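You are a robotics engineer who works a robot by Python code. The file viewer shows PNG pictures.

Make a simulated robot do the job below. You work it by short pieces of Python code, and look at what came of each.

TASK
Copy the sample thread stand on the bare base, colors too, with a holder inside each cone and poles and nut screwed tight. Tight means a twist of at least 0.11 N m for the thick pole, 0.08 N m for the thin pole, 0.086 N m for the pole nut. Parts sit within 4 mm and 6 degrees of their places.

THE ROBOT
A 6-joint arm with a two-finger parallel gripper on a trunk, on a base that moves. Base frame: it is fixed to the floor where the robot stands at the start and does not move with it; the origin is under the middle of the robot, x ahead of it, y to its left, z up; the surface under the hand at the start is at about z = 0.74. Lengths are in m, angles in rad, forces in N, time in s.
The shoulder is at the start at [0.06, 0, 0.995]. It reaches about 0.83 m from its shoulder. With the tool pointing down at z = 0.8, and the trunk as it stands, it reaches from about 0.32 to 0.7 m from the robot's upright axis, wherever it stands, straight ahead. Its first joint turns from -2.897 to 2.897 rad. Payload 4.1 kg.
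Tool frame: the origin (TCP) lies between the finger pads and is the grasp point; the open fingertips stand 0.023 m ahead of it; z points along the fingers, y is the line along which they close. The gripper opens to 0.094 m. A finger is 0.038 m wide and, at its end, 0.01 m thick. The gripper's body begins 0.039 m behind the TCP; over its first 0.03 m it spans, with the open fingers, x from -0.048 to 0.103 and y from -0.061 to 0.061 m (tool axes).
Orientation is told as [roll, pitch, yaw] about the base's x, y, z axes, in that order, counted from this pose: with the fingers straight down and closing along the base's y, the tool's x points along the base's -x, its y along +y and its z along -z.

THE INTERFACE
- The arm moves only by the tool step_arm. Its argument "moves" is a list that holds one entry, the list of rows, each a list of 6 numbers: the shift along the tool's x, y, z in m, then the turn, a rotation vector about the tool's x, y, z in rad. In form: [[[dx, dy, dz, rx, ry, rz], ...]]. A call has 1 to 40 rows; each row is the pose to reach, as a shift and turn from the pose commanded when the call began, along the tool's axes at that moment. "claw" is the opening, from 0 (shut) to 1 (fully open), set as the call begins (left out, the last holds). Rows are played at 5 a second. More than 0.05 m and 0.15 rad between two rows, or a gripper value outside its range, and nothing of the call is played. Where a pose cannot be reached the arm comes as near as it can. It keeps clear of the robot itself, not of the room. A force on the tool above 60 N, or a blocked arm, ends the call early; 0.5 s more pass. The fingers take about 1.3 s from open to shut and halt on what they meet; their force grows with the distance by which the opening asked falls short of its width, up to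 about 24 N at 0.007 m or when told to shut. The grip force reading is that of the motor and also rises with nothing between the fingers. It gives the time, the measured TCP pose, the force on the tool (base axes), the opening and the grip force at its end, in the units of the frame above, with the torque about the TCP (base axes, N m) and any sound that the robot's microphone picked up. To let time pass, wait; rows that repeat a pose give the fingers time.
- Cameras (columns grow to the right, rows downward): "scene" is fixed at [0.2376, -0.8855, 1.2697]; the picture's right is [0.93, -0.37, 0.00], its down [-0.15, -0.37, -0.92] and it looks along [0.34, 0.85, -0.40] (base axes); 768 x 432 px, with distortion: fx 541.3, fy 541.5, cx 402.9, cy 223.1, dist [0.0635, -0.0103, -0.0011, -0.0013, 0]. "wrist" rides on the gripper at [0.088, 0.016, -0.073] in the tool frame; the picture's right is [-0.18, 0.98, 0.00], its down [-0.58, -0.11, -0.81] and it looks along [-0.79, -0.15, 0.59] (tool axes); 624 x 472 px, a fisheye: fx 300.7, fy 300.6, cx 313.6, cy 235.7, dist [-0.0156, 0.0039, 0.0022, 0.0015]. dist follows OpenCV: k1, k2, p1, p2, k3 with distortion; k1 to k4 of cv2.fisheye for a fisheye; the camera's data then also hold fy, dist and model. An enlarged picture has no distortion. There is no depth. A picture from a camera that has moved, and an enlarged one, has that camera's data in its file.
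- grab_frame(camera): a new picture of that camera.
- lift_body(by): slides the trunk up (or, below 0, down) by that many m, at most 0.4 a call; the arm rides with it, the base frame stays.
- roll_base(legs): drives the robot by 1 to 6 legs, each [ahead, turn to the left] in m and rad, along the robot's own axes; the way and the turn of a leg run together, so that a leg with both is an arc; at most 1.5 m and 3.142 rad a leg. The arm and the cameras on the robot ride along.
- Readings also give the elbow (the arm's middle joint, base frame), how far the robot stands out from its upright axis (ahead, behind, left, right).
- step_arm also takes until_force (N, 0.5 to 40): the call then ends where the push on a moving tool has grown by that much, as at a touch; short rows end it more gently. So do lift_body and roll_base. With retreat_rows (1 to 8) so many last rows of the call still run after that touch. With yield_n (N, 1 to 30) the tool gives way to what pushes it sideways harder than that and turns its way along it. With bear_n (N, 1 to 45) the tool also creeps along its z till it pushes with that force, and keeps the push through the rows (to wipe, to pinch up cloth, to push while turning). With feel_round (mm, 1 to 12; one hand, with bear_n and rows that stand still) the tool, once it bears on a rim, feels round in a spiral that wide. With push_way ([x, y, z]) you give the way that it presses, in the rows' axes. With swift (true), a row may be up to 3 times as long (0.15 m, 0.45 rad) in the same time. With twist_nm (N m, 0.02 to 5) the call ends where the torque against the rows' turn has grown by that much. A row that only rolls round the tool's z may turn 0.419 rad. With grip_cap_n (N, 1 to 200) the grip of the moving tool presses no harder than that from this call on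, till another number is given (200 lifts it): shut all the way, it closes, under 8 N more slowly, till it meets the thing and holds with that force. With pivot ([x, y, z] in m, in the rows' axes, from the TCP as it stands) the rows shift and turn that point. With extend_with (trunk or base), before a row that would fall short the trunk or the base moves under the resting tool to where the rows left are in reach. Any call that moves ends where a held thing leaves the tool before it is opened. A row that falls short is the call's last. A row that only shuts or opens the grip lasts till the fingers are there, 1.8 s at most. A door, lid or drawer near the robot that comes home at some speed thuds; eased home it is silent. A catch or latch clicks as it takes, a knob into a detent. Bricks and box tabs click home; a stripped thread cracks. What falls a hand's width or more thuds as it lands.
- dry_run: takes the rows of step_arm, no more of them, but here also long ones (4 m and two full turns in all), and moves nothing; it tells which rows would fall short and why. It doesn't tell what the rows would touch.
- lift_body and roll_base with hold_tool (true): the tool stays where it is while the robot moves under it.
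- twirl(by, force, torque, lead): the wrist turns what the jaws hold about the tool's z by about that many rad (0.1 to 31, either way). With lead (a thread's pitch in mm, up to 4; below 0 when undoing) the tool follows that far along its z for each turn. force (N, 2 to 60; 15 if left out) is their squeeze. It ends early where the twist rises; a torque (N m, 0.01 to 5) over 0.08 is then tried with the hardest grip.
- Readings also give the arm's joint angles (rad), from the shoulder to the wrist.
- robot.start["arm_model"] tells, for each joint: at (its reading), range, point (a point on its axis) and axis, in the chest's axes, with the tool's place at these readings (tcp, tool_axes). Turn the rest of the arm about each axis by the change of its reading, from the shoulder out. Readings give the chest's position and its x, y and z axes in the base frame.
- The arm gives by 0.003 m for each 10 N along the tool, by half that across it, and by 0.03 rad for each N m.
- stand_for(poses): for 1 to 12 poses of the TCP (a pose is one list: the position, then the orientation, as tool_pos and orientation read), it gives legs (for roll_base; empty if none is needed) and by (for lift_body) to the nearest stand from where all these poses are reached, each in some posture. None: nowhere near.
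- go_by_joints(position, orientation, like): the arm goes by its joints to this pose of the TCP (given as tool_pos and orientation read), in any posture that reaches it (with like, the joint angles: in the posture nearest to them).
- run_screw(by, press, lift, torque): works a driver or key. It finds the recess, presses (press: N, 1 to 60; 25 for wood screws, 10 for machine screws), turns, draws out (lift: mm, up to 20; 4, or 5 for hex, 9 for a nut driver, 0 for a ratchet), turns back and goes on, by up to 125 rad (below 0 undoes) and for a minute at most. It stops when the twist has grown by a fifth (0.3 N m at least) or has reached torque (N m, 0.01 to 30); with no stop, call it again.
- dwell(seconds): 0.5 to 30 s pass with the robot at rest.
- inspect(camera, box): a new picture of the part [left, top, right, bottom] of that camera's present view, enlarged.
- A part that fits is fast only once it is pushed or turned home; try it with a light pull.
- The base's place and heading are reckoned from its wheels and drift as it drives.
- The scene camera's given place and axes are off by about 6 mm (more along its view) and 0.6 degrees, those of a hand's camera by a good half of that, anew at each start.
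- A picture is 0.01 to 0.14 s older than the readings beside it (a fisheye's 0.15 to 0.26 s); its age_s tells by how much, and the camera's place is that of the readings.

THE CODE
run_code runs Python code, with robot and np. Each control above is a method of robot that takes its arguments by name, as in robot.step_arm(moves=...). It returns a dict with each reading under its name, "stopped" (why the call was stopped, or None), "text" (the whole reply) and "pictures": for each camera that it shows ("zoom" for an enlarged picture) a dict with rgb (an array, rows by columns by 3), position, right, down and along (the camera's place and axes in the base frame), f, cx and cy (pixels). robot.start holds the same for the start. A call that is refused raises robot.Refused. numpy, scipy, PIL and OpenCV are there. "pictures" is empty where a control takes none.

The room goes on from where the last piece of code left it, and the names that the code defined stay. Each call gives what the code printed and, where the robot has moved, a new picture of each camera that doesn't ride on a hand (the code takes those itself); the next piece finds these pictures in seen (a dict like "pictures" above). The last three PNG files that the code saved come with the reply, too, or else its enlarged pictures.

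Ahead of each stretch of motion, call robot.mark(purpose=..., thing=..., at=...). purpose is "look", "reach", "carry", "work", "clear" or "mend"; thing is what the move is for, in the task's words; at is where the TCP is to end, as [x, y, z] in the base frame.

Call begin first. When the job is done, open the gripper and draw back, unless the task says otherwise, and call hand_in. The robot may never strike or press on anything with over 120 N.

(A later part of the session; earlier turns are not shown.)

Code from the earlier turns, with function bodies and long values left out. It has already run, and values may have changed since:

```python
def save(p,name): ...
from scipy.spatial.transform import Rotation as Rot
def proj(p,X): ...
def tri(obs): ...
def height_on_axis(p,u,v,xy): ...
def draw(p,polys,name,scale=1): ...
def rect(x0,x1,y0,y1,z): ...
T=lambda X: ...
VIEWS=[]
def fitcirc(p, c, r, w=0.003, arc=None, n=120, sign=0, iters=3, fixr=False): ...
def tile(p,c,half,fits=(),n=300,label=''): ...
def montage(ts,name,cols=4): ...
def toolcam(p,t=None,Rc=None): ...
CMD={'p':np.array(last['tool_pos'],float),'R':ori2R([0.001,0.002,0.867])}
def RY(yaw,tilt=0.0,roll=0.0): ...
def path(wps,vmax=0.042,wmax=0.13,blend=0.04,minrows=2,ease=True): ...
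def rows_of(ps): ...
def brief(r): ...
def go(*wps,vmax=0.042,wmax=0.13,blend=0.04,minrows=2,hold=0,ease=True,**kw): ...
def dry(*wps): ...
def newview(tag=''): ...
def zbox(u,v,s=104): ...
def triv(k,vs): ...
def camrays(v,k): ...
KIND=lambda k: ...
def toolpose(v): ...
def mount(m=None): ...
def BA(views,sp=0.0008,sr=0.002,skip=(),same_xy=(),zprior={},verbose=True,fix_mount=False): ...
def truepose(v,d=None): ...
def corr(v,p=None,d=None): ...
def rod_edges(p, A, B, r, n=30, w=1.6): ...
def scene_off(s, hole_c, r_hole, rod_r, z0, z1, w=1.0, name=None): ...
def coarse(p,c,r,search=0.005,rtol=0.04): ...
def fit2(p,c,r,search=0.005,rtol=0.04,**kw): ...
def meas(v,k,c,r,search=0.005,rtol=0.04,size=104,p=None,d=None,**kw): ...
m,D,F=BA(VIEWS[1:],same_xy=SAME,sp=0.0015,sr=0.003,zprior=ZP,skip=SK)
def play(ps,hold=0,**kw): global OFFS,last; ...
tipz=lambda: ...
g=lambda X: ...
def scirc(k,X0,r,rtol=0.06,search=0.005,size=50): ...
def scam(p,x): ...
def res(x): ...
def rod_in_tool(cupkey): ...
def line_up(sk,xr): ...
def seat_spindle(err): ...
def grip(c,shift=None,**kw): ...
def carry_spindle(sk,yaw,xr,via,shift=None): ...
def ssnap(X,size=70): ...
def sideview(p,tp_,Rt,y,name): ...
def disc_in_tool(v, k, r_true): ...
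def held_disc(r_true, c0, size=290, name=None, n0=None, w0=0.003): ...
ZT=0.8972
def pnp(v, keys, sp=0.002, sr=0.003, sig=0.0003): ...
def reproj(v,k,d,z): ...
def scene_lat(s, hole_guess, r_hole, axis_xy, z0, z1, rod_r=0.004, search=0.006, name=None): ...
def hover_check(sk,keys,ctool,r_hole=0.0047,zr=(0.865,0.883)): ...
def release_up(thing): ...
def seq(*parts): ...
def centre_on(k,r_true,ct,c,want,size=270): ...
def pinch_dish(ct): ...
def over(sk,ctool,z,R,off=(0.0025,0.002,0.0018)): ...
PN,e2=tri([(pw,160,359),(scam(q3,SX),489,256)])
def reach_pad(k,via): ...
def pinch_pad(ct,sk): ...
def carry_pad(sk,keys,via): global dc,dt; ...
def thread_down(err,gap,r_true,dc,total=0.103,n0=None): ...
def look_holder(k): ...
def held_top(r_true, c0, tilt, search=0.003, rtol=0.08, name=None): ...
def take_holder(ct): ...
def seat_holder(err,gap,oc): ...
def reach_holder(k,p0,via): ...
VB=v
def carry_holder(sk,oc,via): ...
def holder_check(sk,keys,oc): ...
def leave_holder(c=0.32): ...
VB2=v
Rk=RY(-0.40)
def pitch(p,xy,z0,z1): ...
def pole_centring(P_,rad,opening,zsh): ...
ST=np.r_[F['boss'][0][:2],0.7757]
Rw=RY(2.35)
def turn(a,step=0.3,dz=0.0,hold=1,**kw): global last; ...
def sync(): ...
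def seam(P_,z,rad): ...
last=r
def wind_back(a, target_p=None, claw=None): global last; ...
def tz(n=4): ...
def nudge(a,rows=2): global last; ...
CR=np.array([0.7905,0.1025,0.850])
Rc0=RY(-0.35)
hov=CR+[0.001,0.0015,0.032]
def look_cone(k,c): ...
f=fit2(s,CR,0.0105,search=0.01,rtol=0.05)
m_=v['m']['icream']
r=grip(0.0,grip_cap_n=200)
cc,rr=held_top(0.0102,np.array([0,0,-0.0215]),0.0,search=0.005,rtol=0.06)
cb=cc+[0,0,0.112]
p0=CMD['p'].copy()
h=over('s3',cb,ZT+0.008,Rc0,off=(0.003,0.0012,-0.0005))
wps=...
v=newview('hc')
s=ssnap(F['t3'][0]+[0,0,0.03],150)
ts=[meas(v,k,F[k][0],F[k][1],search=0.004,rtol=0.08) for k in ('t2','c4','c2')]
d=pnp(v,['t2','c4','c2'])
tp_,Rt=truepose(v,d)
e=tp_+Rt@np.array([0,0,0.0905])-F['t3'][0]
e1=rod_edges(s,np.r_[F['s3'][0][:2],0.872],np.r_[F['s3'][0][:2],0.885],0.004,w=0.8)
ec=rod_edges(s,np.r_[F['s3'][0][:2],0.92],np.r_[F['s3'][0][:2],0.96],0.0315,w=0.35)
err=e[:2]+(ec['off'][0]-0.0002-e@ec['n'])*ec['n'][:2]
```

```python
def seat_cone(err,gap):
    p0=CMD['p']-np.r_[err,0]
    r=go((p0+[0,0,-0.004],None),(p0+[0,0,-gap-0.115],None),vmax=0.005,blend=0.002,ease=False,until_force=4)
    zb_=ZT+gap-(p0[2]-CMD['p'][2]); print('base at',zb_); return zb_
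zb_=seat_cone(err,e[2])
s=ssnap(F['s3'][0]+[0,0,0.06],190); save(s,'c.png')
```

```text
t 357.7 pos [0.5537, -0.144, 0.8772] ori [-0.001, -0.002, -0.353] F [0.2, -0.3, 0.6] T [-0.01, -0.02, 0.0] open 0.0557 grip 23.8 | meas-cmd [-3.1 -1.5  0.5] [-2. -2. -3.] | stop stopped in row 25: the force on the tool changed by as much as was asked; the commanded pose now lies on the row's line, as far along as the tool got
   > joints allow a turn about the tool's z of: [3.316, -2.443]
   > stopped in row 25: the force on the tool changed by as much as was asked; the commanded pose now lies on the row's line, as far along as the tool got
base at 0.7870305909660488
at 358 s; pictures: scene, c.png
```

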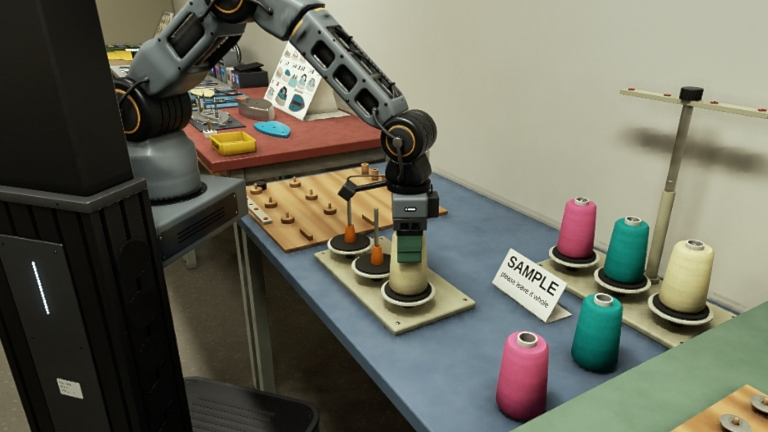

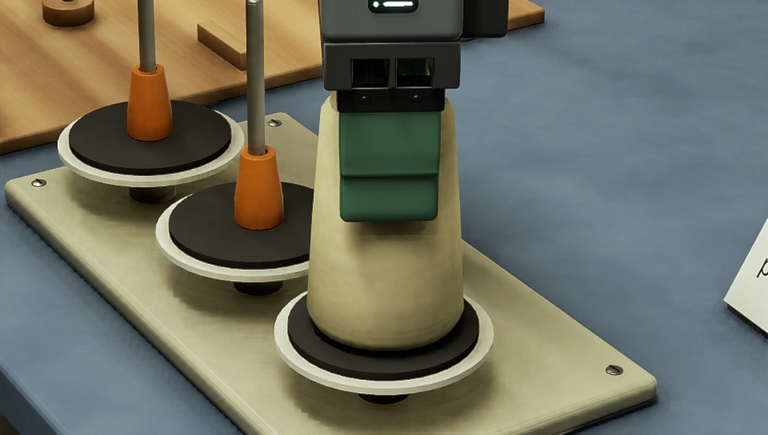

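```python
robot.mark(purpose='clear',thing='cream cone',at=(CMD['p']+[0,0,0.07]).tolist())
grip(0.80); p0=CMD['p'].copy()
go((p0+[0,0,0.06],None))
s=ssnap(F['t3'][0],50); save(s,'c.png'); print('cone top',height_on_axis(s,*proj(s,fit2(s,F['t3'][0],0.0103,search=0.008)['c'])[0],F['s3'][0]))
gn=np.r_[PN[:2],0.948]+[0.001,0.001,0]
robot.mark(purpose='reach',thing='thin pole',at=(gn-[0,0,0.061]).tolist())
go((p0+[0.012,0.02,0.125],None),([0.68,0.08,1.0],None),(gn+[-0.01,-0.025,0.025],Rk),(gn,None),claw=0.38,hold=2,blend=0.04)
v=newview('pn'); save(v['full'],'b.png')
ts=[meas(v,'nt',PN,0.003,search=0.005,rtol=0.1),meas(v,'ns',np.r_[PN[:2],0.898],0.008,search=0.005,rtol=0.05)]; montage(ts,'a.png',cols=2)
tp_,Rt=truepose(v); nt=Rt.T@(v['m']['nt']['c']-tp_); ns=Rt.T@(v['m']['ns']['c']-tp_); print(nt,ns)
```

```text
t 358.4 pos [0.5537, -0.1441, 0.8771] ori [-0.001, -0.002, -0.353] F [-0.2, 0.5, -0.7] T [0.0, 0.0, -0.01] open 0.0755 grip 0.1 | meas-cmd [-3.1 -1.6  0.4] [-2. -2. -3.] | stop None
   > mean force: [0.11, 0.04, 0.0]
   > joints allow a turn about the tool's z of: [3.316, -2.443]
t 359.7 pos [0.5546, -0.1428, 0.9386] ori [-0.001, -0.002, -0.353] F [0.0, -0.5, 0.2] T [0.02, 0.01, 0.03] open 0.0755 grip 0.0 | meas-cmd [-2.2 -0.3  1.9] [-2. -2. -3.] | stop None
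   > joints allow a turn about the tool's z of: [3.316, -2.443]
cone top (np.float64(0.8957261569137378), np.float64(0.0011175098704439123), np.float64(0.8945173235856111))
t 363.3 pos [0.7818, 0.2699, 0.95] ori [0.002, -0.003, -0.4] F [0.7, -0.6, -0.7] T [0.06, 0.0, -0.04] open 0.0357 grip 0.0 | meas-cmd [-1.2 -1.1  2. ] [ 1. -4.  0.] | stop None
   > mean force: [0.02, -0.18, 0.01]
   > joints allow a turn about the tool's z of: [2.443, -3.491]
cam in tool(meas) [ 89.4  17.4 -73.5] cam in cmd [ 90.3  15.8 -75.3] rot [ 1.6 -3.9 -2.7]
nt [0.7808 0.269  0.9159] 0.00298 inl 1.0 score 0.93
ns [0.7806 0.2693 0.898 ] 0.00784 inl 0.82 score 0.6
[-0.0008 -0.0022  0.0346] [-0.0004 -0.0022  0.0525]
at 363 s; pictures: scene, c.png, b.png, a.png
```

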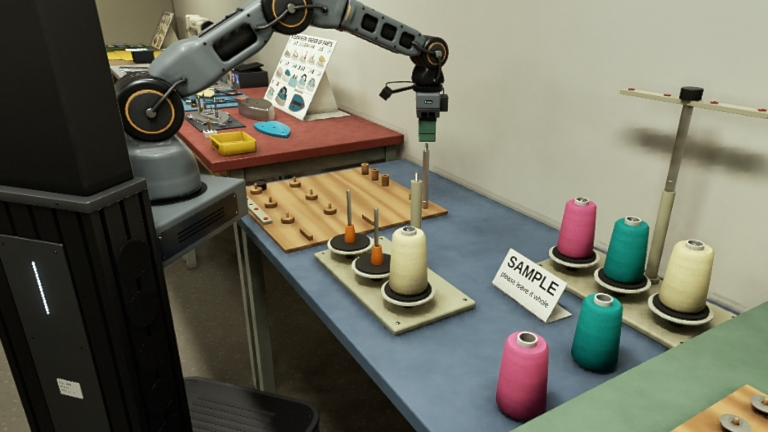

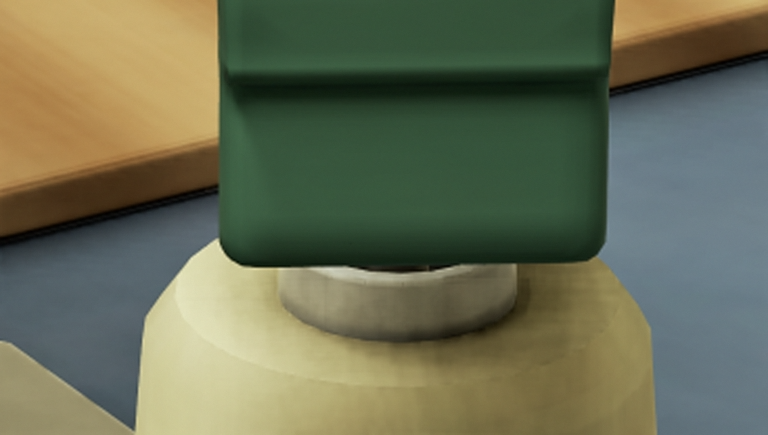

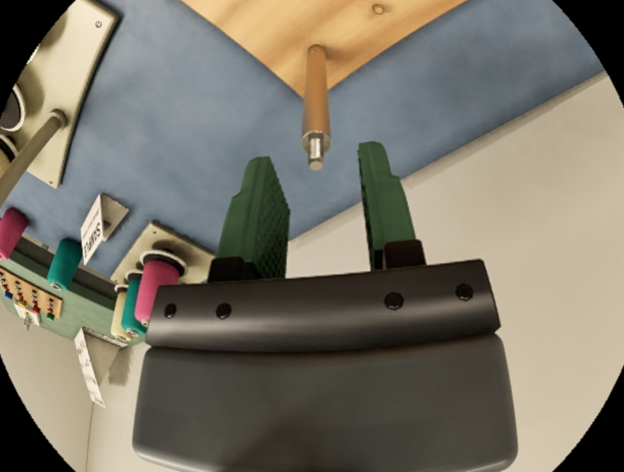

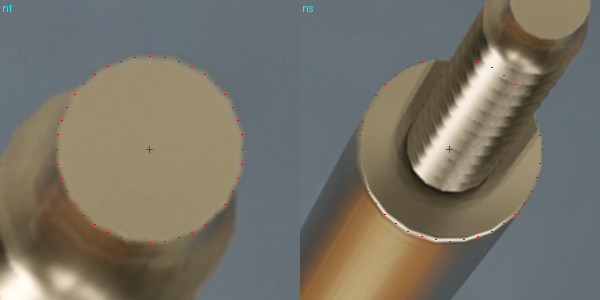

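```python
go((CMD['p']+CMD['R']@[0.0005,-0.0017,0.012],None),(CMD['p']+CMD['R']@[0.0005,-0.0017,0.0635],None),vmax=0.02,blend=0.005,hold=2)
xy=pole_centring(PN,0.0079,0.0357,0.898)
s=ssnap(F['t3'][0],50); save(s,'c.png')
```

```text
t 364.9 pos [0.7813, 0.2673, 0.8865] ori [0.002, -0.003, -0.4] F [-0.2, -0.4, 0.2] T [0.04, 0.03, -0.01] open 0.0357 grip 0.0 | meas-cmd [-0.6 -2.3  2. ] [ 1. -4.  0.] | stop None
   > mean force: [-0.09, 0.25, 0.39]
   > joints allow a turn about the tool's z of: [2.443, -3.491]
cam in tool(meas) [ 90.3  15.6 -72.9] cam in cmd [ 90.2  13.1 -74.7] rot [ 0.1 -3.5 -0.2]
wrist [-0.0001  0.    ] [0.008 0.008] [ 0.1605 -0.987   0.    ]
scene [0.0081 0.008 ] [0.0197 0.0197] 0.0004309783478676526
pole in tool [0.0004 0.0002]
at 365 s; pictures: scene, b.png, a.png, c.png
```

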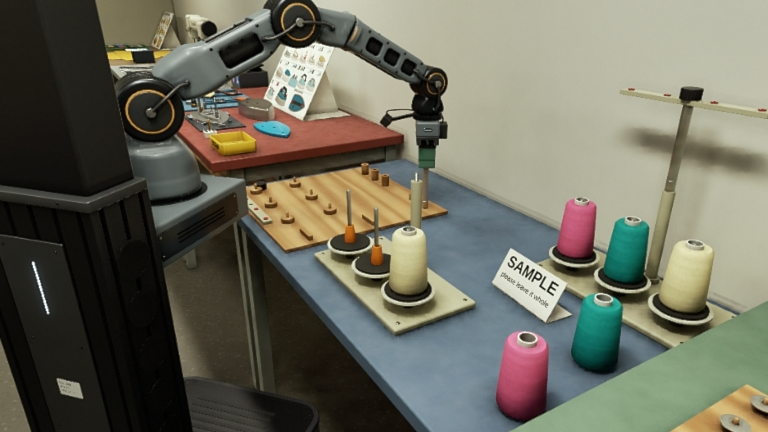

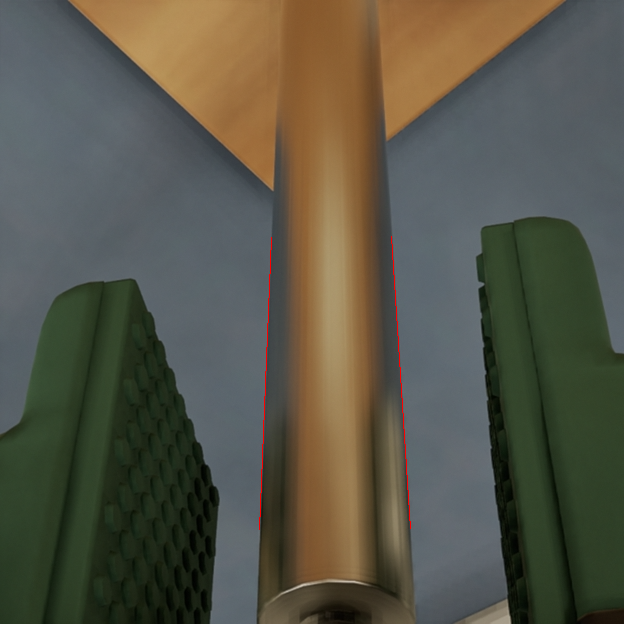

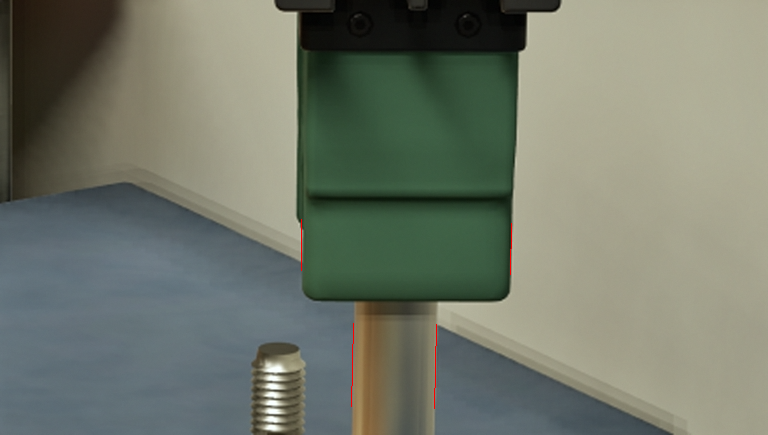

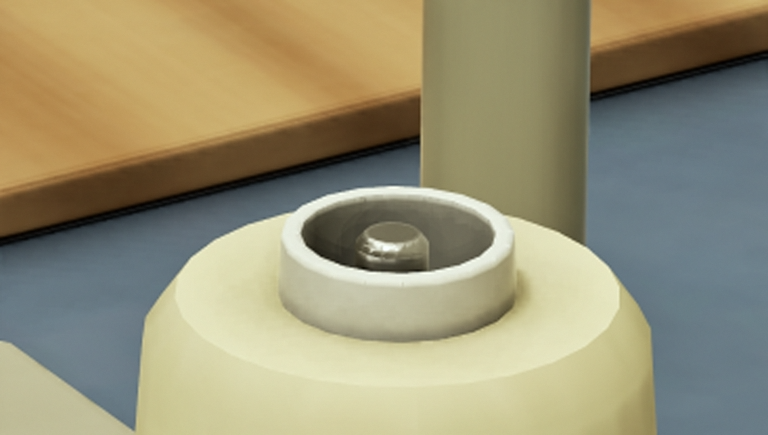

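```python
r=grip(0.0,shift=CMD['R']@[0.0004,0.0,0],grip_cap_n=200); assert 0.012<r['opening']<0.018
ST2=np.r_[ST[:2],0.950]+[0.0005,0.0003,0]
h=ST2+[0.003,0.002,0.139+0.005]; p0=CMD['p'].copy()
robot.mark(purpose='carry',thing='thin pole',at=(h-[0,0,0.015]).tolist())
ps=seq(([(p0+[0,0,0.02],None)],dict(vmax=0.012,ease=False)),([(p0+[-0.02,-0.02,0.09],RY(0.1)),([0.70,0.13,1.085],RY(1.3)),(h+[0.012,0.022,0.02],Rw),(h,None)],dict(blend=0.03,wmax=0.14)))
print(len(ps),robot.dry_run(moves=[rows_of(ps)])['text'])
play(ps,hold=2)
v=newview('pn_h'); save(v['full'],'b.png'); v['z']['e']=zbox(318,70); save(v['z']['e'],'a.png')
s=ssnap(ST2+[0,0,0.003],60); save(s,'c.png')
```

```text
t 367.1 pos [0.7813, 0.2673, 0.8865] ori [0.002, -0.003, -0.4] F [0.3, 0.5, 0.2] T [0.02, 0.01, 0.03] open 0.0153 grip 23.5 | meas-cmd [-0.2 -2.5  2. ] [ 1. -4.  0.] | stop None
   > mean force: [0.1, 0.19, 0.1]
   > joints allow a turn about the tool's z of: [2.443, -3.491]
25 every row is in reach
t 372.8 pos [0.6249, -0.0206, 1.0961] ori [-0.004, -0.002, 2.342] F [1.7, 0.6, -1.5] T [-0.01, 0.03, 0.0] open 0.0153 grip 23.9 | meas-cmd [-2.6 -1.4  2.1] [ 4. -1. -8.] | stop None
   > mean force: [-0.12, -0.2, -0.95]
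   > joints allow a turn about the tool's z of: [5.76, 0.0]
cam in tool(meas) [ 85.6  15.5 -73. ] cam in cmd [ 84.9  19.3 -74.9] rot [ 3.  -2.2 -6. ]
at 373 s; pictures: scene, b.png, a.png, c.png
```

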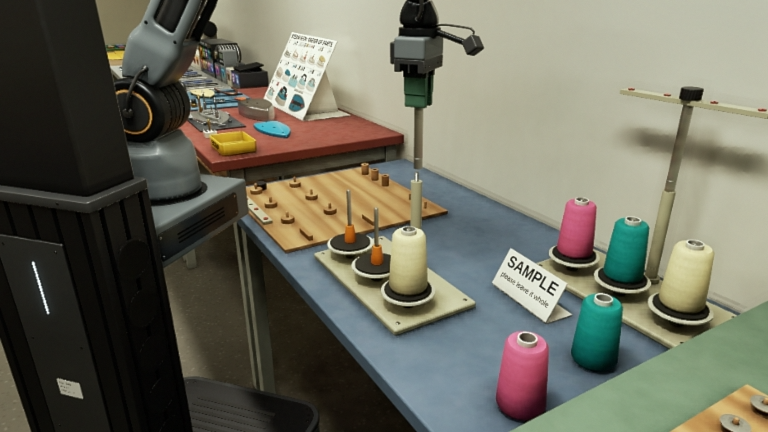

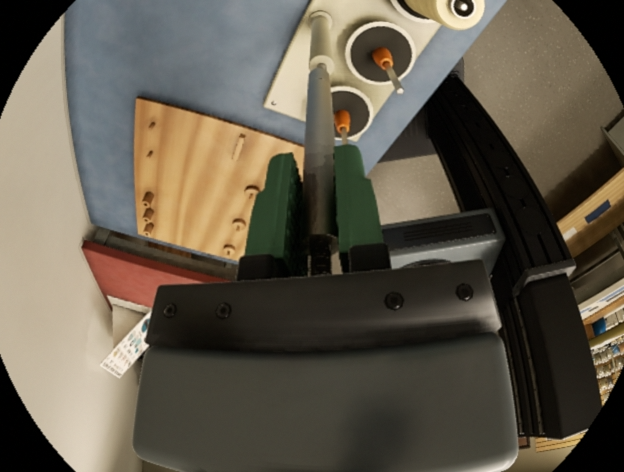

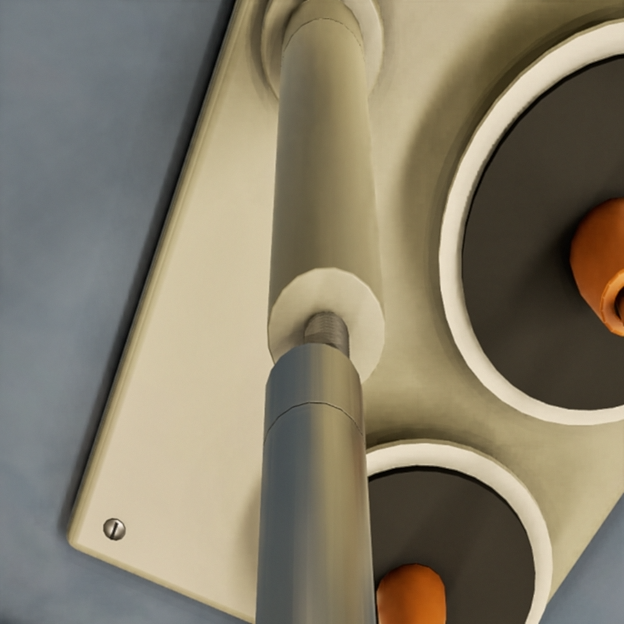

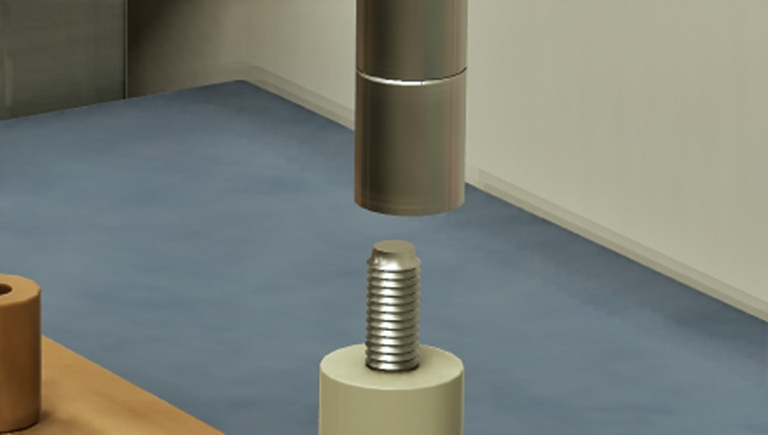

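```python
t=meas(v,'ks',np.r_[ST2[:2],0.932],0.0104,search=0.006,rtol=0.04,p=v['z']['e'])
tp_,Rt=truepose(v); Bt=Rt.T@(v['m']['ks']['c']-tp_); print('shoulder in tool',Bt)
pz=toolcam(v['z']['e'],*mount()); e=rod_edges(pz,[0,0,0.085],[0,0,0.132],0.008,w=0.4); print('pole',e['off'],e['rad'],e['n']); draw(pz,e['pts'],'b.png')
o2=-Bt@e['n']+e['off'][1]; n2=Rt@e['n']
es=rod_edges(s,ST2+[0,0,-0.028],ST2+[0,0,-0.021],0.0104,w=0.5); print('thick',es['off'],es['rad'])
ep=rod_edges(s,ST2+[0,0,0.009],ST2+[0,0,0.033],0.008,w=1.0); print('thin',ep['off'],ep['rad'])
n1=es['n']; o1=ep['off'][0]-es['off'].mean(); draw(s,es['pts']+ep['pts'],'c.png'); montage([t],'a.png',cols=1)
err=np.linalg.solve(np.array([n1[:2],n2[:2]]),[o1,o2]); print(o1,o2,'err',err,'pole end in tool',Bt+Rt.T@np.r_[err,0])
```

```text
ks [ 0.622  -0.0187  0.932 ] 0.01047 inl 0.76 score 0.61
shoulder in tool [-0.001  0.002  0.164]
pole [0.0001 0.0001] [0.008  0.0081] [ 0.1605 -0.987   0.    ]
thick [0.0006 0.0006] [0.0104 0.0104]
thin [-0.0017 -0.0016] [0.008  0.0079]
-0.002235000000000001 0.0021674705099169462 err [0.0025 0.0002] pole end in tool [0.0007 0.     0.164 ]
at 373 s; pictures: b.png, c.png, a.png
```

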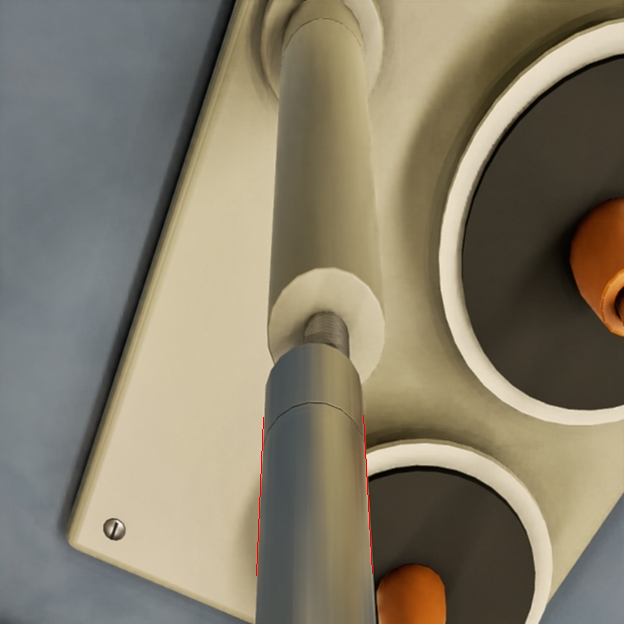

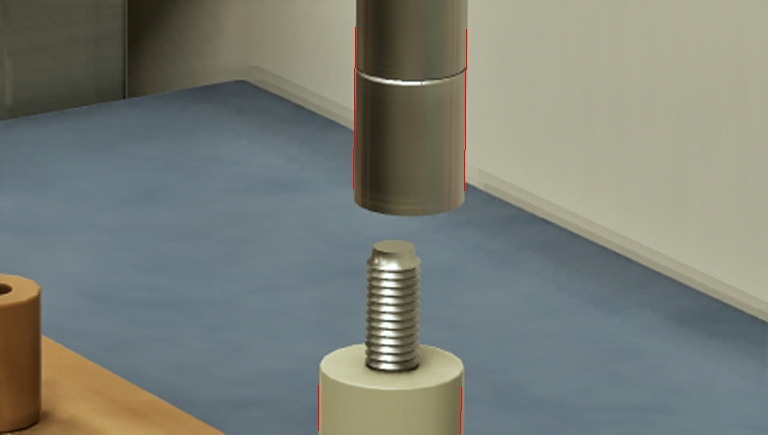

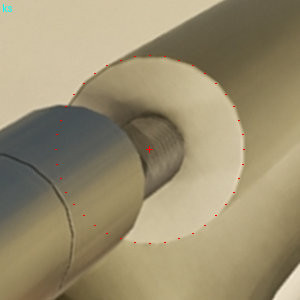

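```python
robot.mark(purpose='work',thing='thin pole',at=(CMD['p']+[0,0,-0.024]).tolist())
p0=CMD['p']-np.r_[err,0]
r=go((p0+[0,0,-0.002],None),(p0+[0,0,-0.026],None),vmax=0.002,blend=0.001,ease=False,until_force=4)
print('down',p0[2]-CMD['p'][2])
z0,s0=seam(ST2,0.957,0.008); print(z0); s=ssnap(ST2+[0,0,-0.005],60); save(s,'c.png')
```

```text
t 375.8 pos [0.6238, -0.0212, 1.0768] ori [-0.004, -0.002, 2.342] F [0.3, 0.9, -2.2] T [-0.02, -0.02, 0.03] open 0.0153 grip 23.9 | meas-cmd [-1.2 -1.9  1.8] [ 4. -1. -8.] | stop stopped in row 12: the force on the tool changed by as much as was asked; the commanded pose now lies on the row's line, as far along as the tool got
   > joints allow a turn about the tool's z of: [5.76, 0.0]
   > stopped in row 12: the force on the tool changed by as much as was asked; the commanded pose now lies on the row's line, as far along as the tool got
down 0.01904611369608311
0.9573999999999999
at 376 s; pictures: scene, c.png
```

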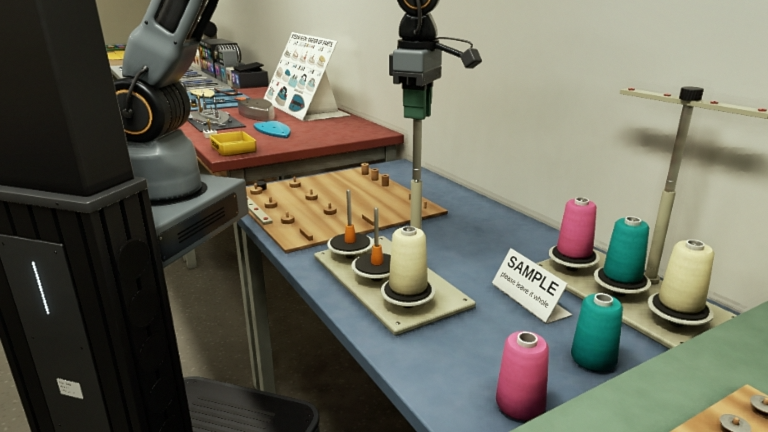

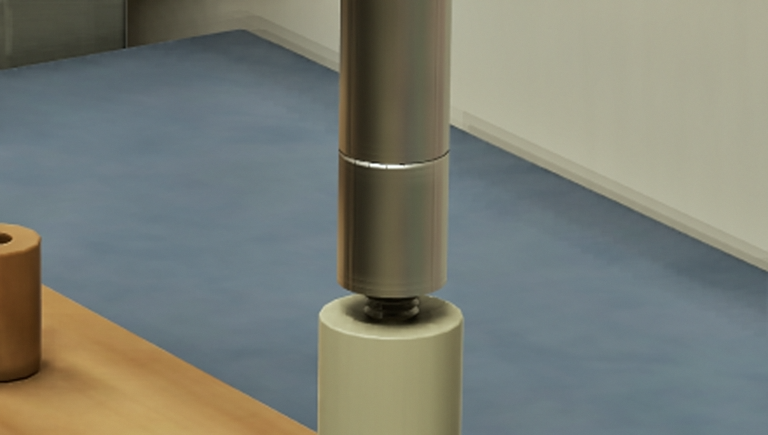

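```python
def turn(a,step=0.3,dz=0.0,hold=1,**kw):
    global last
    n=int(np.ceil(abs(a)/step)); fr=list(np.arange(1,n+1)/n)+[1.0]*hold; q0=last['joint angles'][6]
    r=robot.step_arm(moves=[[[0,0,float(dz*f),0,0,float(a*f)] for f in fr]],**kw); last=r
    if r['stopped'] is None:
        CMD['R']=CMD['R']@Rot.from_rotvec([0,0,a]).as_matrix(); CMD['p']=CMD['p']-[0,0,dz]
        if 'bear_n' in kw: CMD['p']=np.r_[CMD['p'][:2],r['tool_pos'][2]-0.0018-0.0003*kw['bear_n']]
    else: sync()
    brief(r); print('turned',round(r['joint angles'][6]-q0,3)); return r
def regrip(a,opening,dz=0.0):
    global last
    n=int(np.ceil(a/0.41)); rows=[[0,0,0,0,0,0]]+[[0,0,float(dz*i/n),0,0,float(-a*i/n)] for i in range(1,n+1)]
    grip(opening)
    r=robot.step_arm(moves=[rows[1:]]); last=r; CMD['R']=CMD['R']@Rot.from_rotvec([0,0,-a]).as_matrix(); CMD['p']=CMD['p']-[0,0,dz]
    return grip(0.0)
r=turn(5.6,bear_n=3,twist_nm=0.1); print('seam',seam(ST2,0.956,0.008)[0]); assert r['stopped'] is None
regrip(5.6,0.28,dz=-0.0005)
r=turn(5.6,step=0.35,dz=0.0012,twist_nm=0.08); print('seam',seam(ST2,0.956,0.008)[0])
```

```text
t 380.1 pos [0.6236, -0.0216, 1.0752] ori [0.001, 0.0, 3.023] F [1.4, -0.3, 2.2] T [0.04, 0.03, 0.04] open 0.0153 grip 23.7 | meas-cmd [-1.4 -2.3  2.7] [ -1.   0. -10.] | stop None
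   > joints allow a turn about the tool's z of: [0.175, -5.76]
turned 5.604
seam 0.9562999999999999
t 381.0 pos [0.623, -0.0216, 1.073] ori [-0.001, 0.0, 3.027] F [0.4, -0.7, -0.7] T [-0.01, -0.03, 0.03] open 0.0266 grip 0.0 | meas-cmd [-2.  -2.3  0.5] [ 1. -0. -6.] | stop None
   > mean force: [0.44, -0.12, 0.6]
   > joints allow a turn about the tool's z of: [0.175, -5.76]
t 385.0 pos [0.6229, -0.0201, 1.0741] ori [0.001, 0.002, 2.346] F [-0.3, -0.3, -0.7] T [-0.04, -0.05, -0.02] open 0.0155 grip 24.0 | meas-cmd [-2.1 -0.8  1.1] [-2. -1. -4.] | stop None
   > mean force: [0.17, 0.17, 0.01]
   > joints allow a turn about the tool's z of: [5.76, 0.0]
t 388.7 pos [0.623, -0.0222, 1.0742] ori [0.002, 0.0, 3.026] F [-0.5, -1.1, 0.5] T [0.02, -0.02, 0.0] open 0.0154 grip 23.2 | meas-cmd [-2.  -2.9  2.4] [-2.  0. -7.] | stop None
   > joints allow a turn about the tool's z of: [0.175, -5.76]
turned 5.605
seam 0.9552499999999999
at 389 s; pictures: scene, 589_zoom.png, 594_zoom.png
```

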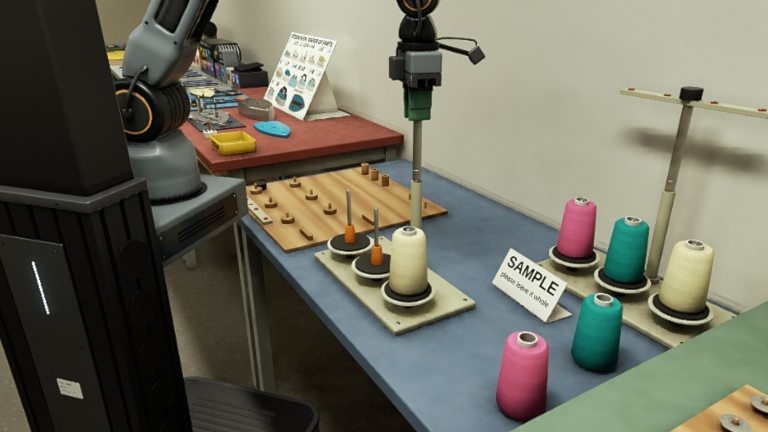

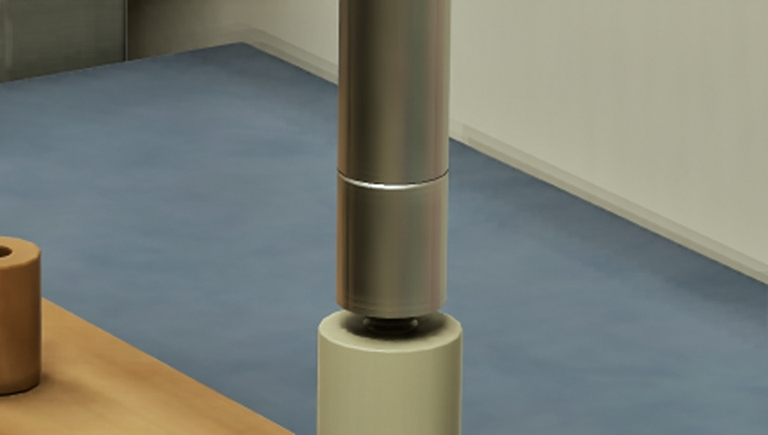

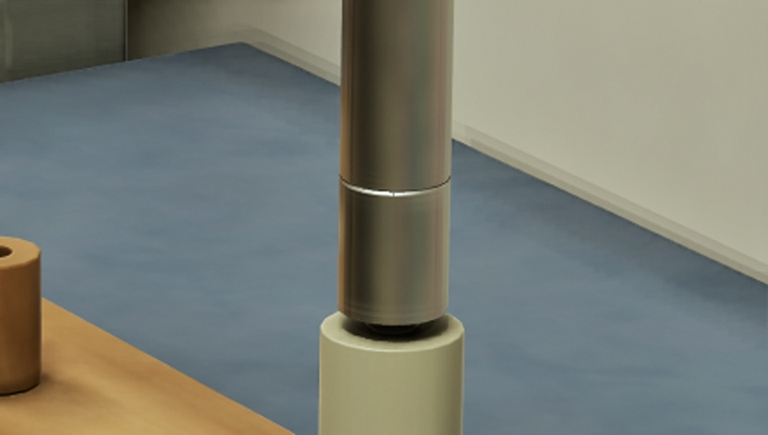

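```python
regrip(5.6,0.28)
r=turn(5.6,step=0.35,dz=0.0011,twist_nm=0.07); zz,s0=seam(ST2,0.955,0.008); print('seam',zz)
if r['stopped'] is None:
    regrip(5.6,0.28)
    r=turn(5.6,step=0.25,dz=0.0011,twist_nm=0.06); zz,s0=seam(ST2,0.955,0.008); print('seam',zz)
save(s0,'a.png')
```

```text
t 389.4 pos [0.623, -0.0222, 1.0741] ori [0.002, 0.0, 3.026] F [0.1, -0.7, -0.5] T [-0.01, 0.03, 0.0] open 0.0262 grip 0.0 | meas-cmd [-2.  -2.9  2.3] [-2.  0. -7.] | stop None
   > mean force: [-0.07, -0.09, 0.12]
   > joints allow a turn about the tool's z of: [0.175, -5.76]
t 393.5 pos [0.6228, -0.0208, 1.0743] ori [-0.001, -0.001, 2.35] F [0.0, 0.7, -0.5] T [-0.04, 0.01, -0.01] open 0.0158 grip 23.8 | meas-cmd [-2.2 -1.5  2.5] [ 1. -0. -0.] | stop None
   > mean force: [0.28, 0.79, 0.2]
   > joints allow a turn about the tool's z of: [5.76, 0.0]
t 397.2 pos [0.6225, -0.0221, 1.0721] ori [0.001, -0.002, 3.026] F [-1.1, -0.7, 0.8] T [0.01, -0.03, 0.01] open 0.0157 grip 24.1 | meas-cmd [-2.5 -2.8  1.4] [-1.  2. -7.] | stop None
   > joints allow a turn about the tool's z of: [0.175, -5.76]
turned 5.61
seam 0.9541499999999999
t 397.9 pos [0.6225, -0.0222, 1.072] ori [0.001, 0.0, 3.026] F [-0.7, -0.7, 0.3] T [-0.03, 0.0, 0.01] open 0.0265 grip 0.2 | meas-cmd [-2.5 -2.9  1.3] [-1.  0. -7.] | stop None
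   > mean force: [0.14, 0.08, 0.21]
   > joints allow a turn about the tool's z of: [0.175, -5.76]
t 402.1 pos [0.6233, -0.0215, 1.0729] ori [0.0, -0.001, 2.35] F [-0.6, 0.6, 0.1] T [-0.01, -0.01, 0.03] open 0.0158 grip 24.2 | meas-cmd [-1.7 -2.2  2.2] [1. 1. 0.] | stop None
   > mean force: [0.28, 0.47, -0.32]
   > joints allow a turn about the tool's z of: [5.76, 0.0]
t 407.2 pos [0.6223, -0.0209, 1.07] ori [0.002, 0.001, 3.024] F [2.4, -0.8, 0.5] T [0.01, 0.01, 0.04] open 0.0157 grip 24.1 | meas-cmd [-2.7 -1.6  0.4] [-2. -1. -9.] | stop None
   > joints allow a turn about the tool's z of: [0.175, -5.76]
turned 5.611
seam 0.953
at 407 s; pictures: scene, a.png
```

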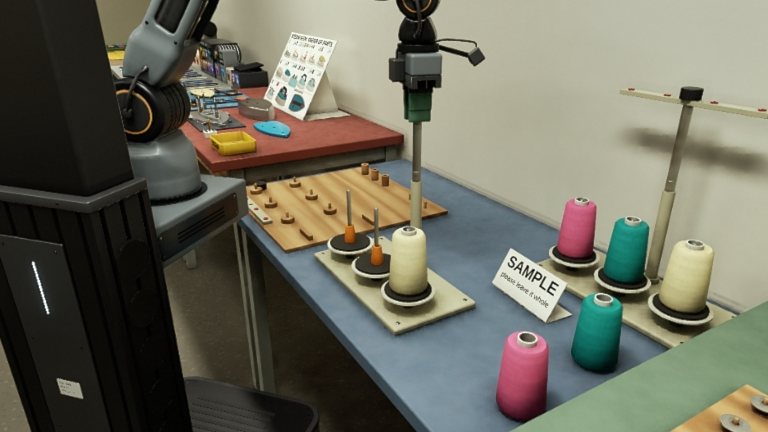

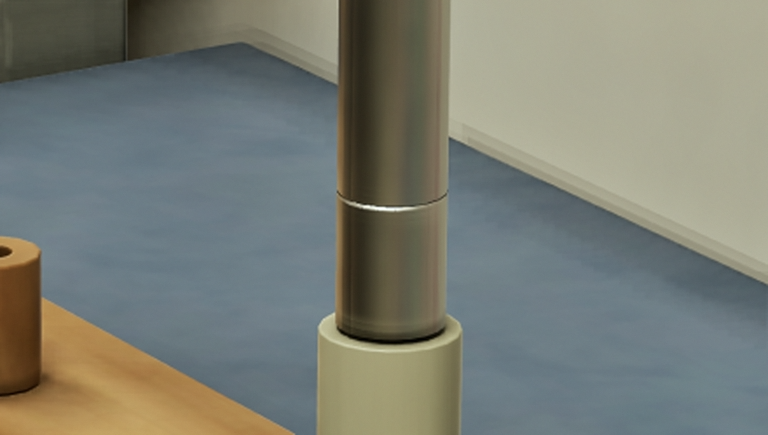

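```python
regrip(4.4,0.28)
r=turn(4.4,step=0.125,dz=0.0008,twist_nm=0.06); zz,s0=seam(ST2,0.955,0.008); print('seam',zz); save(s0,'a.png')
```

```text
t 407.9 pos [0.6231, -0.022, 1.0719] ori [0.002, 0.001, 3.029] F [-0.2, -0.7, 0.3] T [0.03, 0.01, 0.01] open 0.0263 grip 0.1 | meas-cmd [-1.9 -2.7  2.3] [-2. -1. -4.] | stop None
   > mean force: [1.37, -0.09, -1.27]
   > joints allow a turn about the tool's z of: [0.175, -5.76]
t 411.3 pos [0.6234, -0.0212, 1.0702] ori [-0.003, 0.002, 1.152] F [2.6, -0.9, -0.2] T [-0.03, -0.06, 0.01] open 0.0156 grip 23.4 | meas-cmd [-1.6 -1.9  0.6] [-3. -2.  2.] | stop None
   > mean force: [1.29, -0.37, -0.07]
   > joints allow a turn about the tool's z of: [4.538, -1.222]
t 416.0 pos [0.6235, -0.0216, 1.0697] ori [0.001, -0.002, -1.248] F [0.0, 0.2, 0.4] T [0.04, 0.0, -0.05] open 0.0156 grip 23.8 | meas-cmd [-1.5 -2.3  1. ] [-2. -2. -4.] | stop stopped in row 21: the torque grew by the amount asked; the commanded pose is now the measured one
   > joints allow a turn about the tool's z of: [2.269, -3.665]
   > stopped in row 21: the torque grew by the amount asked; the commanded pose is now the measured one
turned 2.4
seam 0.9524999999999999
at 416 s; pictures: scene, a.png
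```

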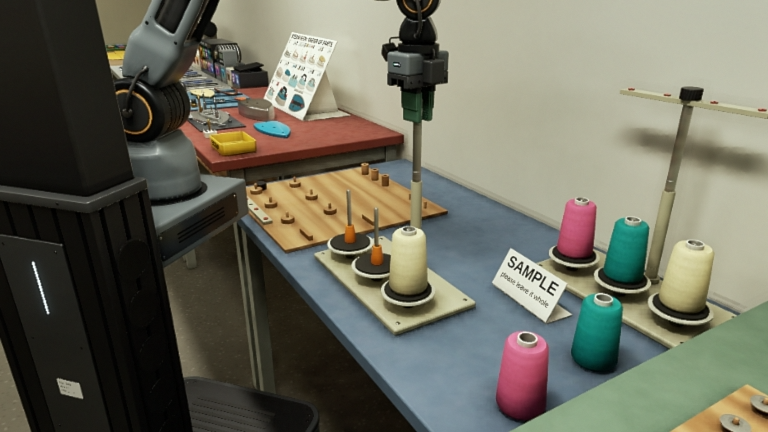

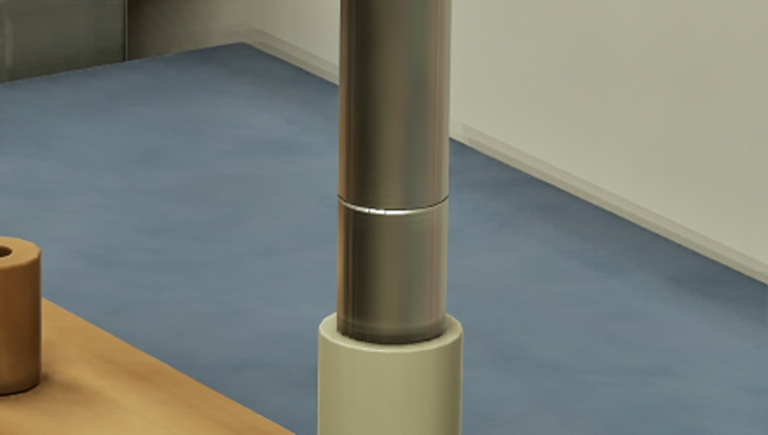

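```python
for i in range(5):
    t=nudge(0.12 if i==0 else 0.08); m_=(t+3*tz(3))/4; print('mean twist',round(m_,3))
    if m_>0.125: break
```

```text
q7 0.845 T [0.04, 0.02, 0.1] F [1.1, -1.1, 1.4] []
mean twist 0.078
q7 0.929 T [0.01, 0.0, 0.14] F [0.7, -0.3, 0.8] []
mean twist 0.105
q7 1.011 T [0.04, 0.02, 0.14] F [1.0, 0.5, 0.0] []
mean twist 0.125
q7 1.084 T [-0.03, 0.01, 0.15] F [0.4, -0.5, 0.5] []
mean twist 0.138
at 425 s; pictures: scene
```

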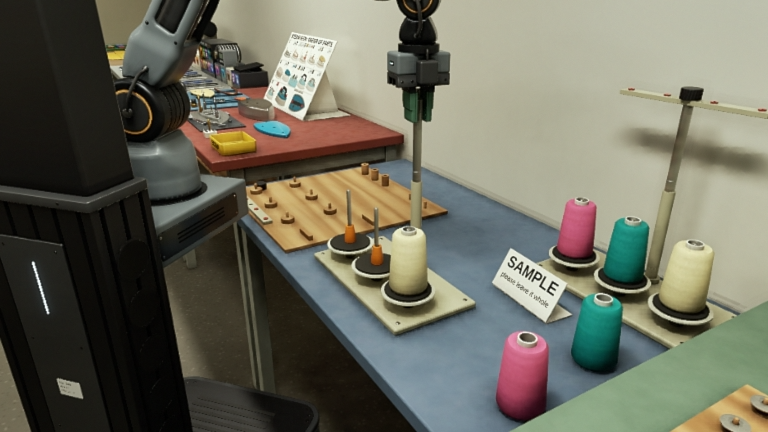

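```python
robot.mark(purpose='clear',thing='thin pole',at=(CMD['p']+[0,0,0.065]).tolist())
grip(0.31)
CMD['p']=np.array(last['tool_pos'])-[-0.002,-0.002,0.0012]; CMD['R']=RY(last['orientation'][2]+0.003); p0=CMD['p'].copy()
go((p0+[0,0,0.062],None))
v=newview('top'); ts=[meas(v,'nt',np.r_[ST2[:2],1.1005],0.003,search=0.005,rtol=0.1),meas(v,'ns',np.r_[ST2[:2],1.0825],0.008,search=0.005,rtol=0.05)]
s=ssnap(np.r_[ST2[:2],1.09],50); save(s,'c.png'); sTop=s
BH=np.array([0.3743,0.4353,0.754]); YB=np.radians(99.0)-np.pi; Rb=RY(YB); FB=np.array([np.cos(YB),np.sin(YB),0])
hov=BH-0.006*FB+[0.001,0.001,0.045]
robot.mark(purpose='reach',thing='guide bar',at=(hov-[0,0,0.028]).tolist())
wps=[(p0+[-0.02,0.06,0.068],Rb),([0.53,0.27,1.01],None),(hov+[0.025,-0.01,0.06],None),(hov,None)]
dry(*wps); go(*wps,hold=2,blend=0.05)
v=newview('bar'); save(v['full'],'b.png')
ts+=[meas(v,'bh',BH,0.00475,search=0.005,rtol=0.06),meas(v,'e2',np.array([0.3679,0.4753,0.7567]),0.0055,search=0.005,rtol=0.06),meas(v,'e3',np.array([0.3807,0.3956,0.7567]),0.0055,search=0.005,rtol=0.06),meas(v,'w2',np.array([0.4211,0.4241,0.759]),0.0155,search=0.005,rtol=0.06)]
montage(ts,'a.png',cols=6); tp_,Rt=truepose(v)
for k in ('bh','e2','e3','w2'): print(k,Rt.T@(v['m'][k]['c']-tp_))
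```

```text
t 425.5 pos [0.6244, -0.0218, 1.0701] ori [-0.001, 0.0, -1.609] F [0.2, -0.2, 0.0] T [0.01, 0.02, -0.01] open 0.0298 grip 0.0 | meas-cmd [-0.6 -2.5  0.9] [  0.   1. -14.] | stop None
   > mean force: [0.33, -0.02, -0.16]
   > joints allow a turn about the tool's z of: [1.92, -4.014]
t 426.7 pos [0.6228, -0.0207, 1.134] ori [0.001, -0.001, -1.609] F [0.1, -0.1, 0.7] T [0.0, 0.0, -0.01] open 0.0298 grip 0.1 | meas-cmd [-3.6 -0.9  3.1] [-1. -1. -3.] | stop None
   > joints allow a turn about the tool's z of: [1.92, -4.014]
cam in tool(meas) [ 89.   14.6 -71.5] cam in cmd [ 88.   11.2 -74.5] rot [-2.4 -1.4 -2.9]
nt [ 0.6212 -0.0257  1.1005] 0.0031 inl 1.0 score 0.39
ns [ 0.6213 -0.025   1.0825] 0.00789 inl 0.82 score 0.56
every row is in reach
t 430.7 pos [0.3735, 0.4409, 0.7996] ori [0.003, -0.004, -1.418] F [0.0, 0.0, -0.4] T [-0.03, -0.02, 0.0] open 0.0298 grip 0.0 | meas-cmd [-0.9 -1.3  0.6] [-3. -4. -4.] | stop None
   > mean force: [0.64, -0.02, -0.49]
   > joints allow a turn about the tool's z of: [0.698, -5.236]
cam in tool(meas) [ 89.2  14.1 -72.5] cam in cmd [ 88.3  13.2 -72.8] rot [-4.5 -2.2 -6.1]
bh [0.3731 0.4334 0.754 ] 0.00496 inl 0.89 score 0.98
e2 [0.3666 0.4738 0.7567] 0.00548 inl 0.91 score 0.94
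e3 [0.3794 0.3934 0.7567] 0.00546 inl 1.0 score 0.92
w2 [0.4206 0.4223 0.759 ] 0.01551 inl 0.6 score 0.49
bh [-0.0084  0.0008  0.0452]
e2 [0.0325 0.0005 0.0423]
e3 [-0.0489  0.001   0.0427]
w2 [-0.0265  0.0461  0.0404]
at 431 s; pictures: scene, c.png, b.png, a.png
```

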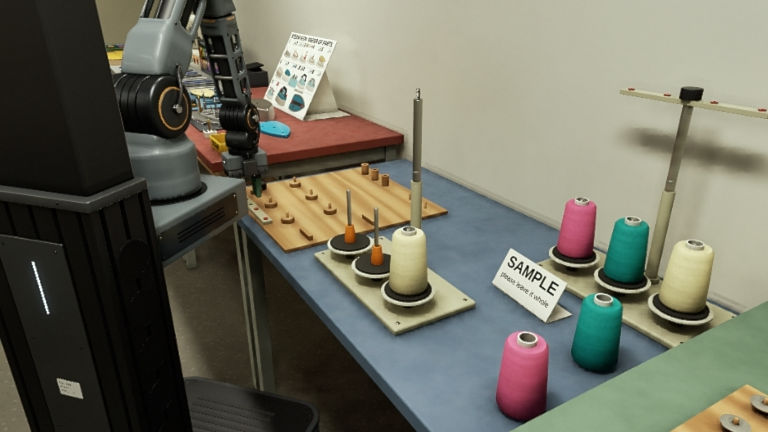

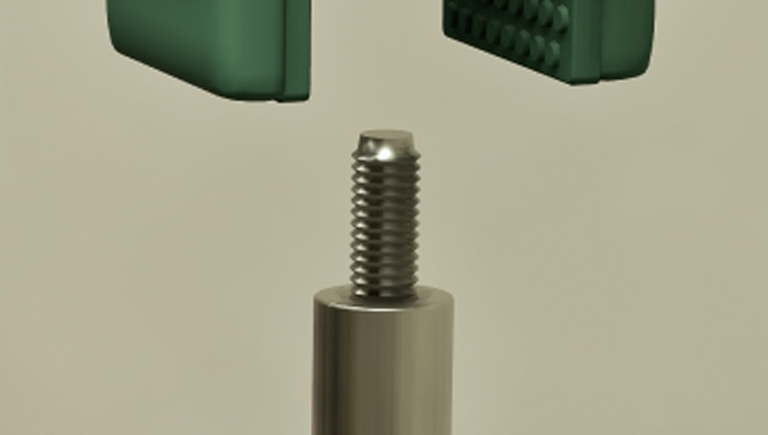

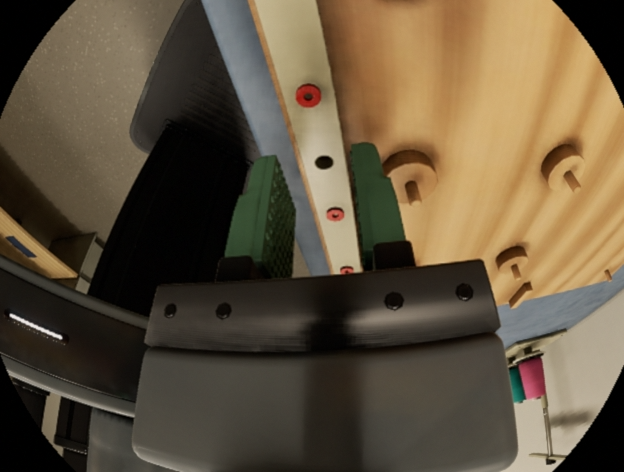

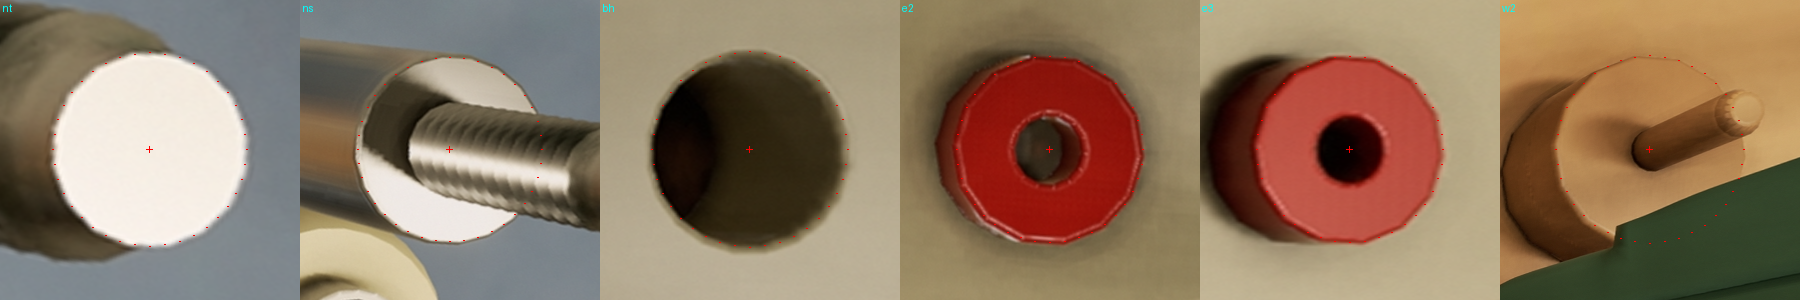

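```python
lat=CMD['R']@np.array([-0.0075,0.0006,0]); p0=CMD['p'].copy()
go((p0+lat+[0,0,-0.016],None),vmax=0.012,hold=2)
v=newview('bar2'); meas(v,'bh',v['tp']*0+VIEWS[-2]['m']['bh']['c'],0.00485,search=0.004,rtol=0.06); tp_,Rt=truepose(v); b2=Rt.T@(v['m']['bh']['c']-tp_); print(b2)
print(tri([(w['m']['bh']['cam'],*proj(w['m']['bh']['cam'],w['m']['bh']['c'])[0]) for w in (VB,VB2,VIEWS[-2],v)]))
lat=CMD['R']@np.array([0,b2[1],0]); p1=CMD['p'].copy(); assert abs(b2[1])<0.002
r=go((p1+lat+[0,0,-0.002],None),(p1+lat+[0,0,-0.015],None),vmax=0.002,blend=0.001,ease=False,until_force=2.5); print('down',p1[2]-CMD['p'][2])
r=grip(0.0,shift=[0,0,0.0004],grip_cap_n=200)
bc,rr=held_top(0.00485,np.array([-0.001,0,0.0155]),0.0,search=0.004,rtol=0.06,name='a.png')
```

```text
t 432.0 pos [0.3749, 0.4347, 0.7828] ori [0.003, -0.004, -1.418] F [0.2, 0.0, -0.4] T [-0.02, 0.0, -0.03] open 0.0298 grip 0.2 | meas-cmd [-1.2 -0.2 -0.2] [-3. -4. -4.] | stop None
   > mean force: [0.06, -0.38, -0.31]
   > joints allow a turn about the tool's z of: [0.698, -5.411]
cam in tool(meas) [ 87.3  15.  -73.4] cam in cmd [ 87.5  13.9 -72.9] rot [-2.4 -3.7 -6.4]
bh [0.374  0.4323 0.754 ] 0.00509 inl 0.93 score 0.99
[-0.0016  0.0001  0.0291]
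(array([0.374 , 0.4369, 0.7584]), [0.0007, 0.0007, 0.0009, 0.0005])
t 434.1 pos [0.3746, 0.4345, 0.7718] ori [0.003, -0.002, -1.418] F [0.1, -0.2, 0.6] T [0.01, 0.0, 0.03] open 0.0298 grip 0.0 | meas-cmd [-1.7 -0.4  0.5] [-2. -3. -4.] | stop stopped in row 8: the force on the tool changed by as much as was asked; the commanded pose now lies on the row's line, as far along as the tool got
   > joints allow a turn about the tool's z of: [0.698, -5.411]
   > stopped in row 8: the force on the tool changed by as much as was asked; the commanded pose now lies on the row's line, as far along as the tool got
down 0.011717581760520068
t 436.1 pos [0.3745, 0.4345, 0.7718] ori [0.001, -0.004, -1.418] F [-1.3, 0.5, 0.3] T [-0.02, 0.07, -0.01] open 0.0219 grip 24.6 | meas-cmd [-1.8 -0.4  0.1] [-4. -2. -4.] | stop None
   > mean force: [-0.26, 0.02, 0.56]
   > joints allow a turn about the tool's z of: [0.698, -5.411]
held top [ 0.0005 -0.0001  0.0155] r 0.00492 score 0.97
at 436 s; pictures: scene, a.png
```

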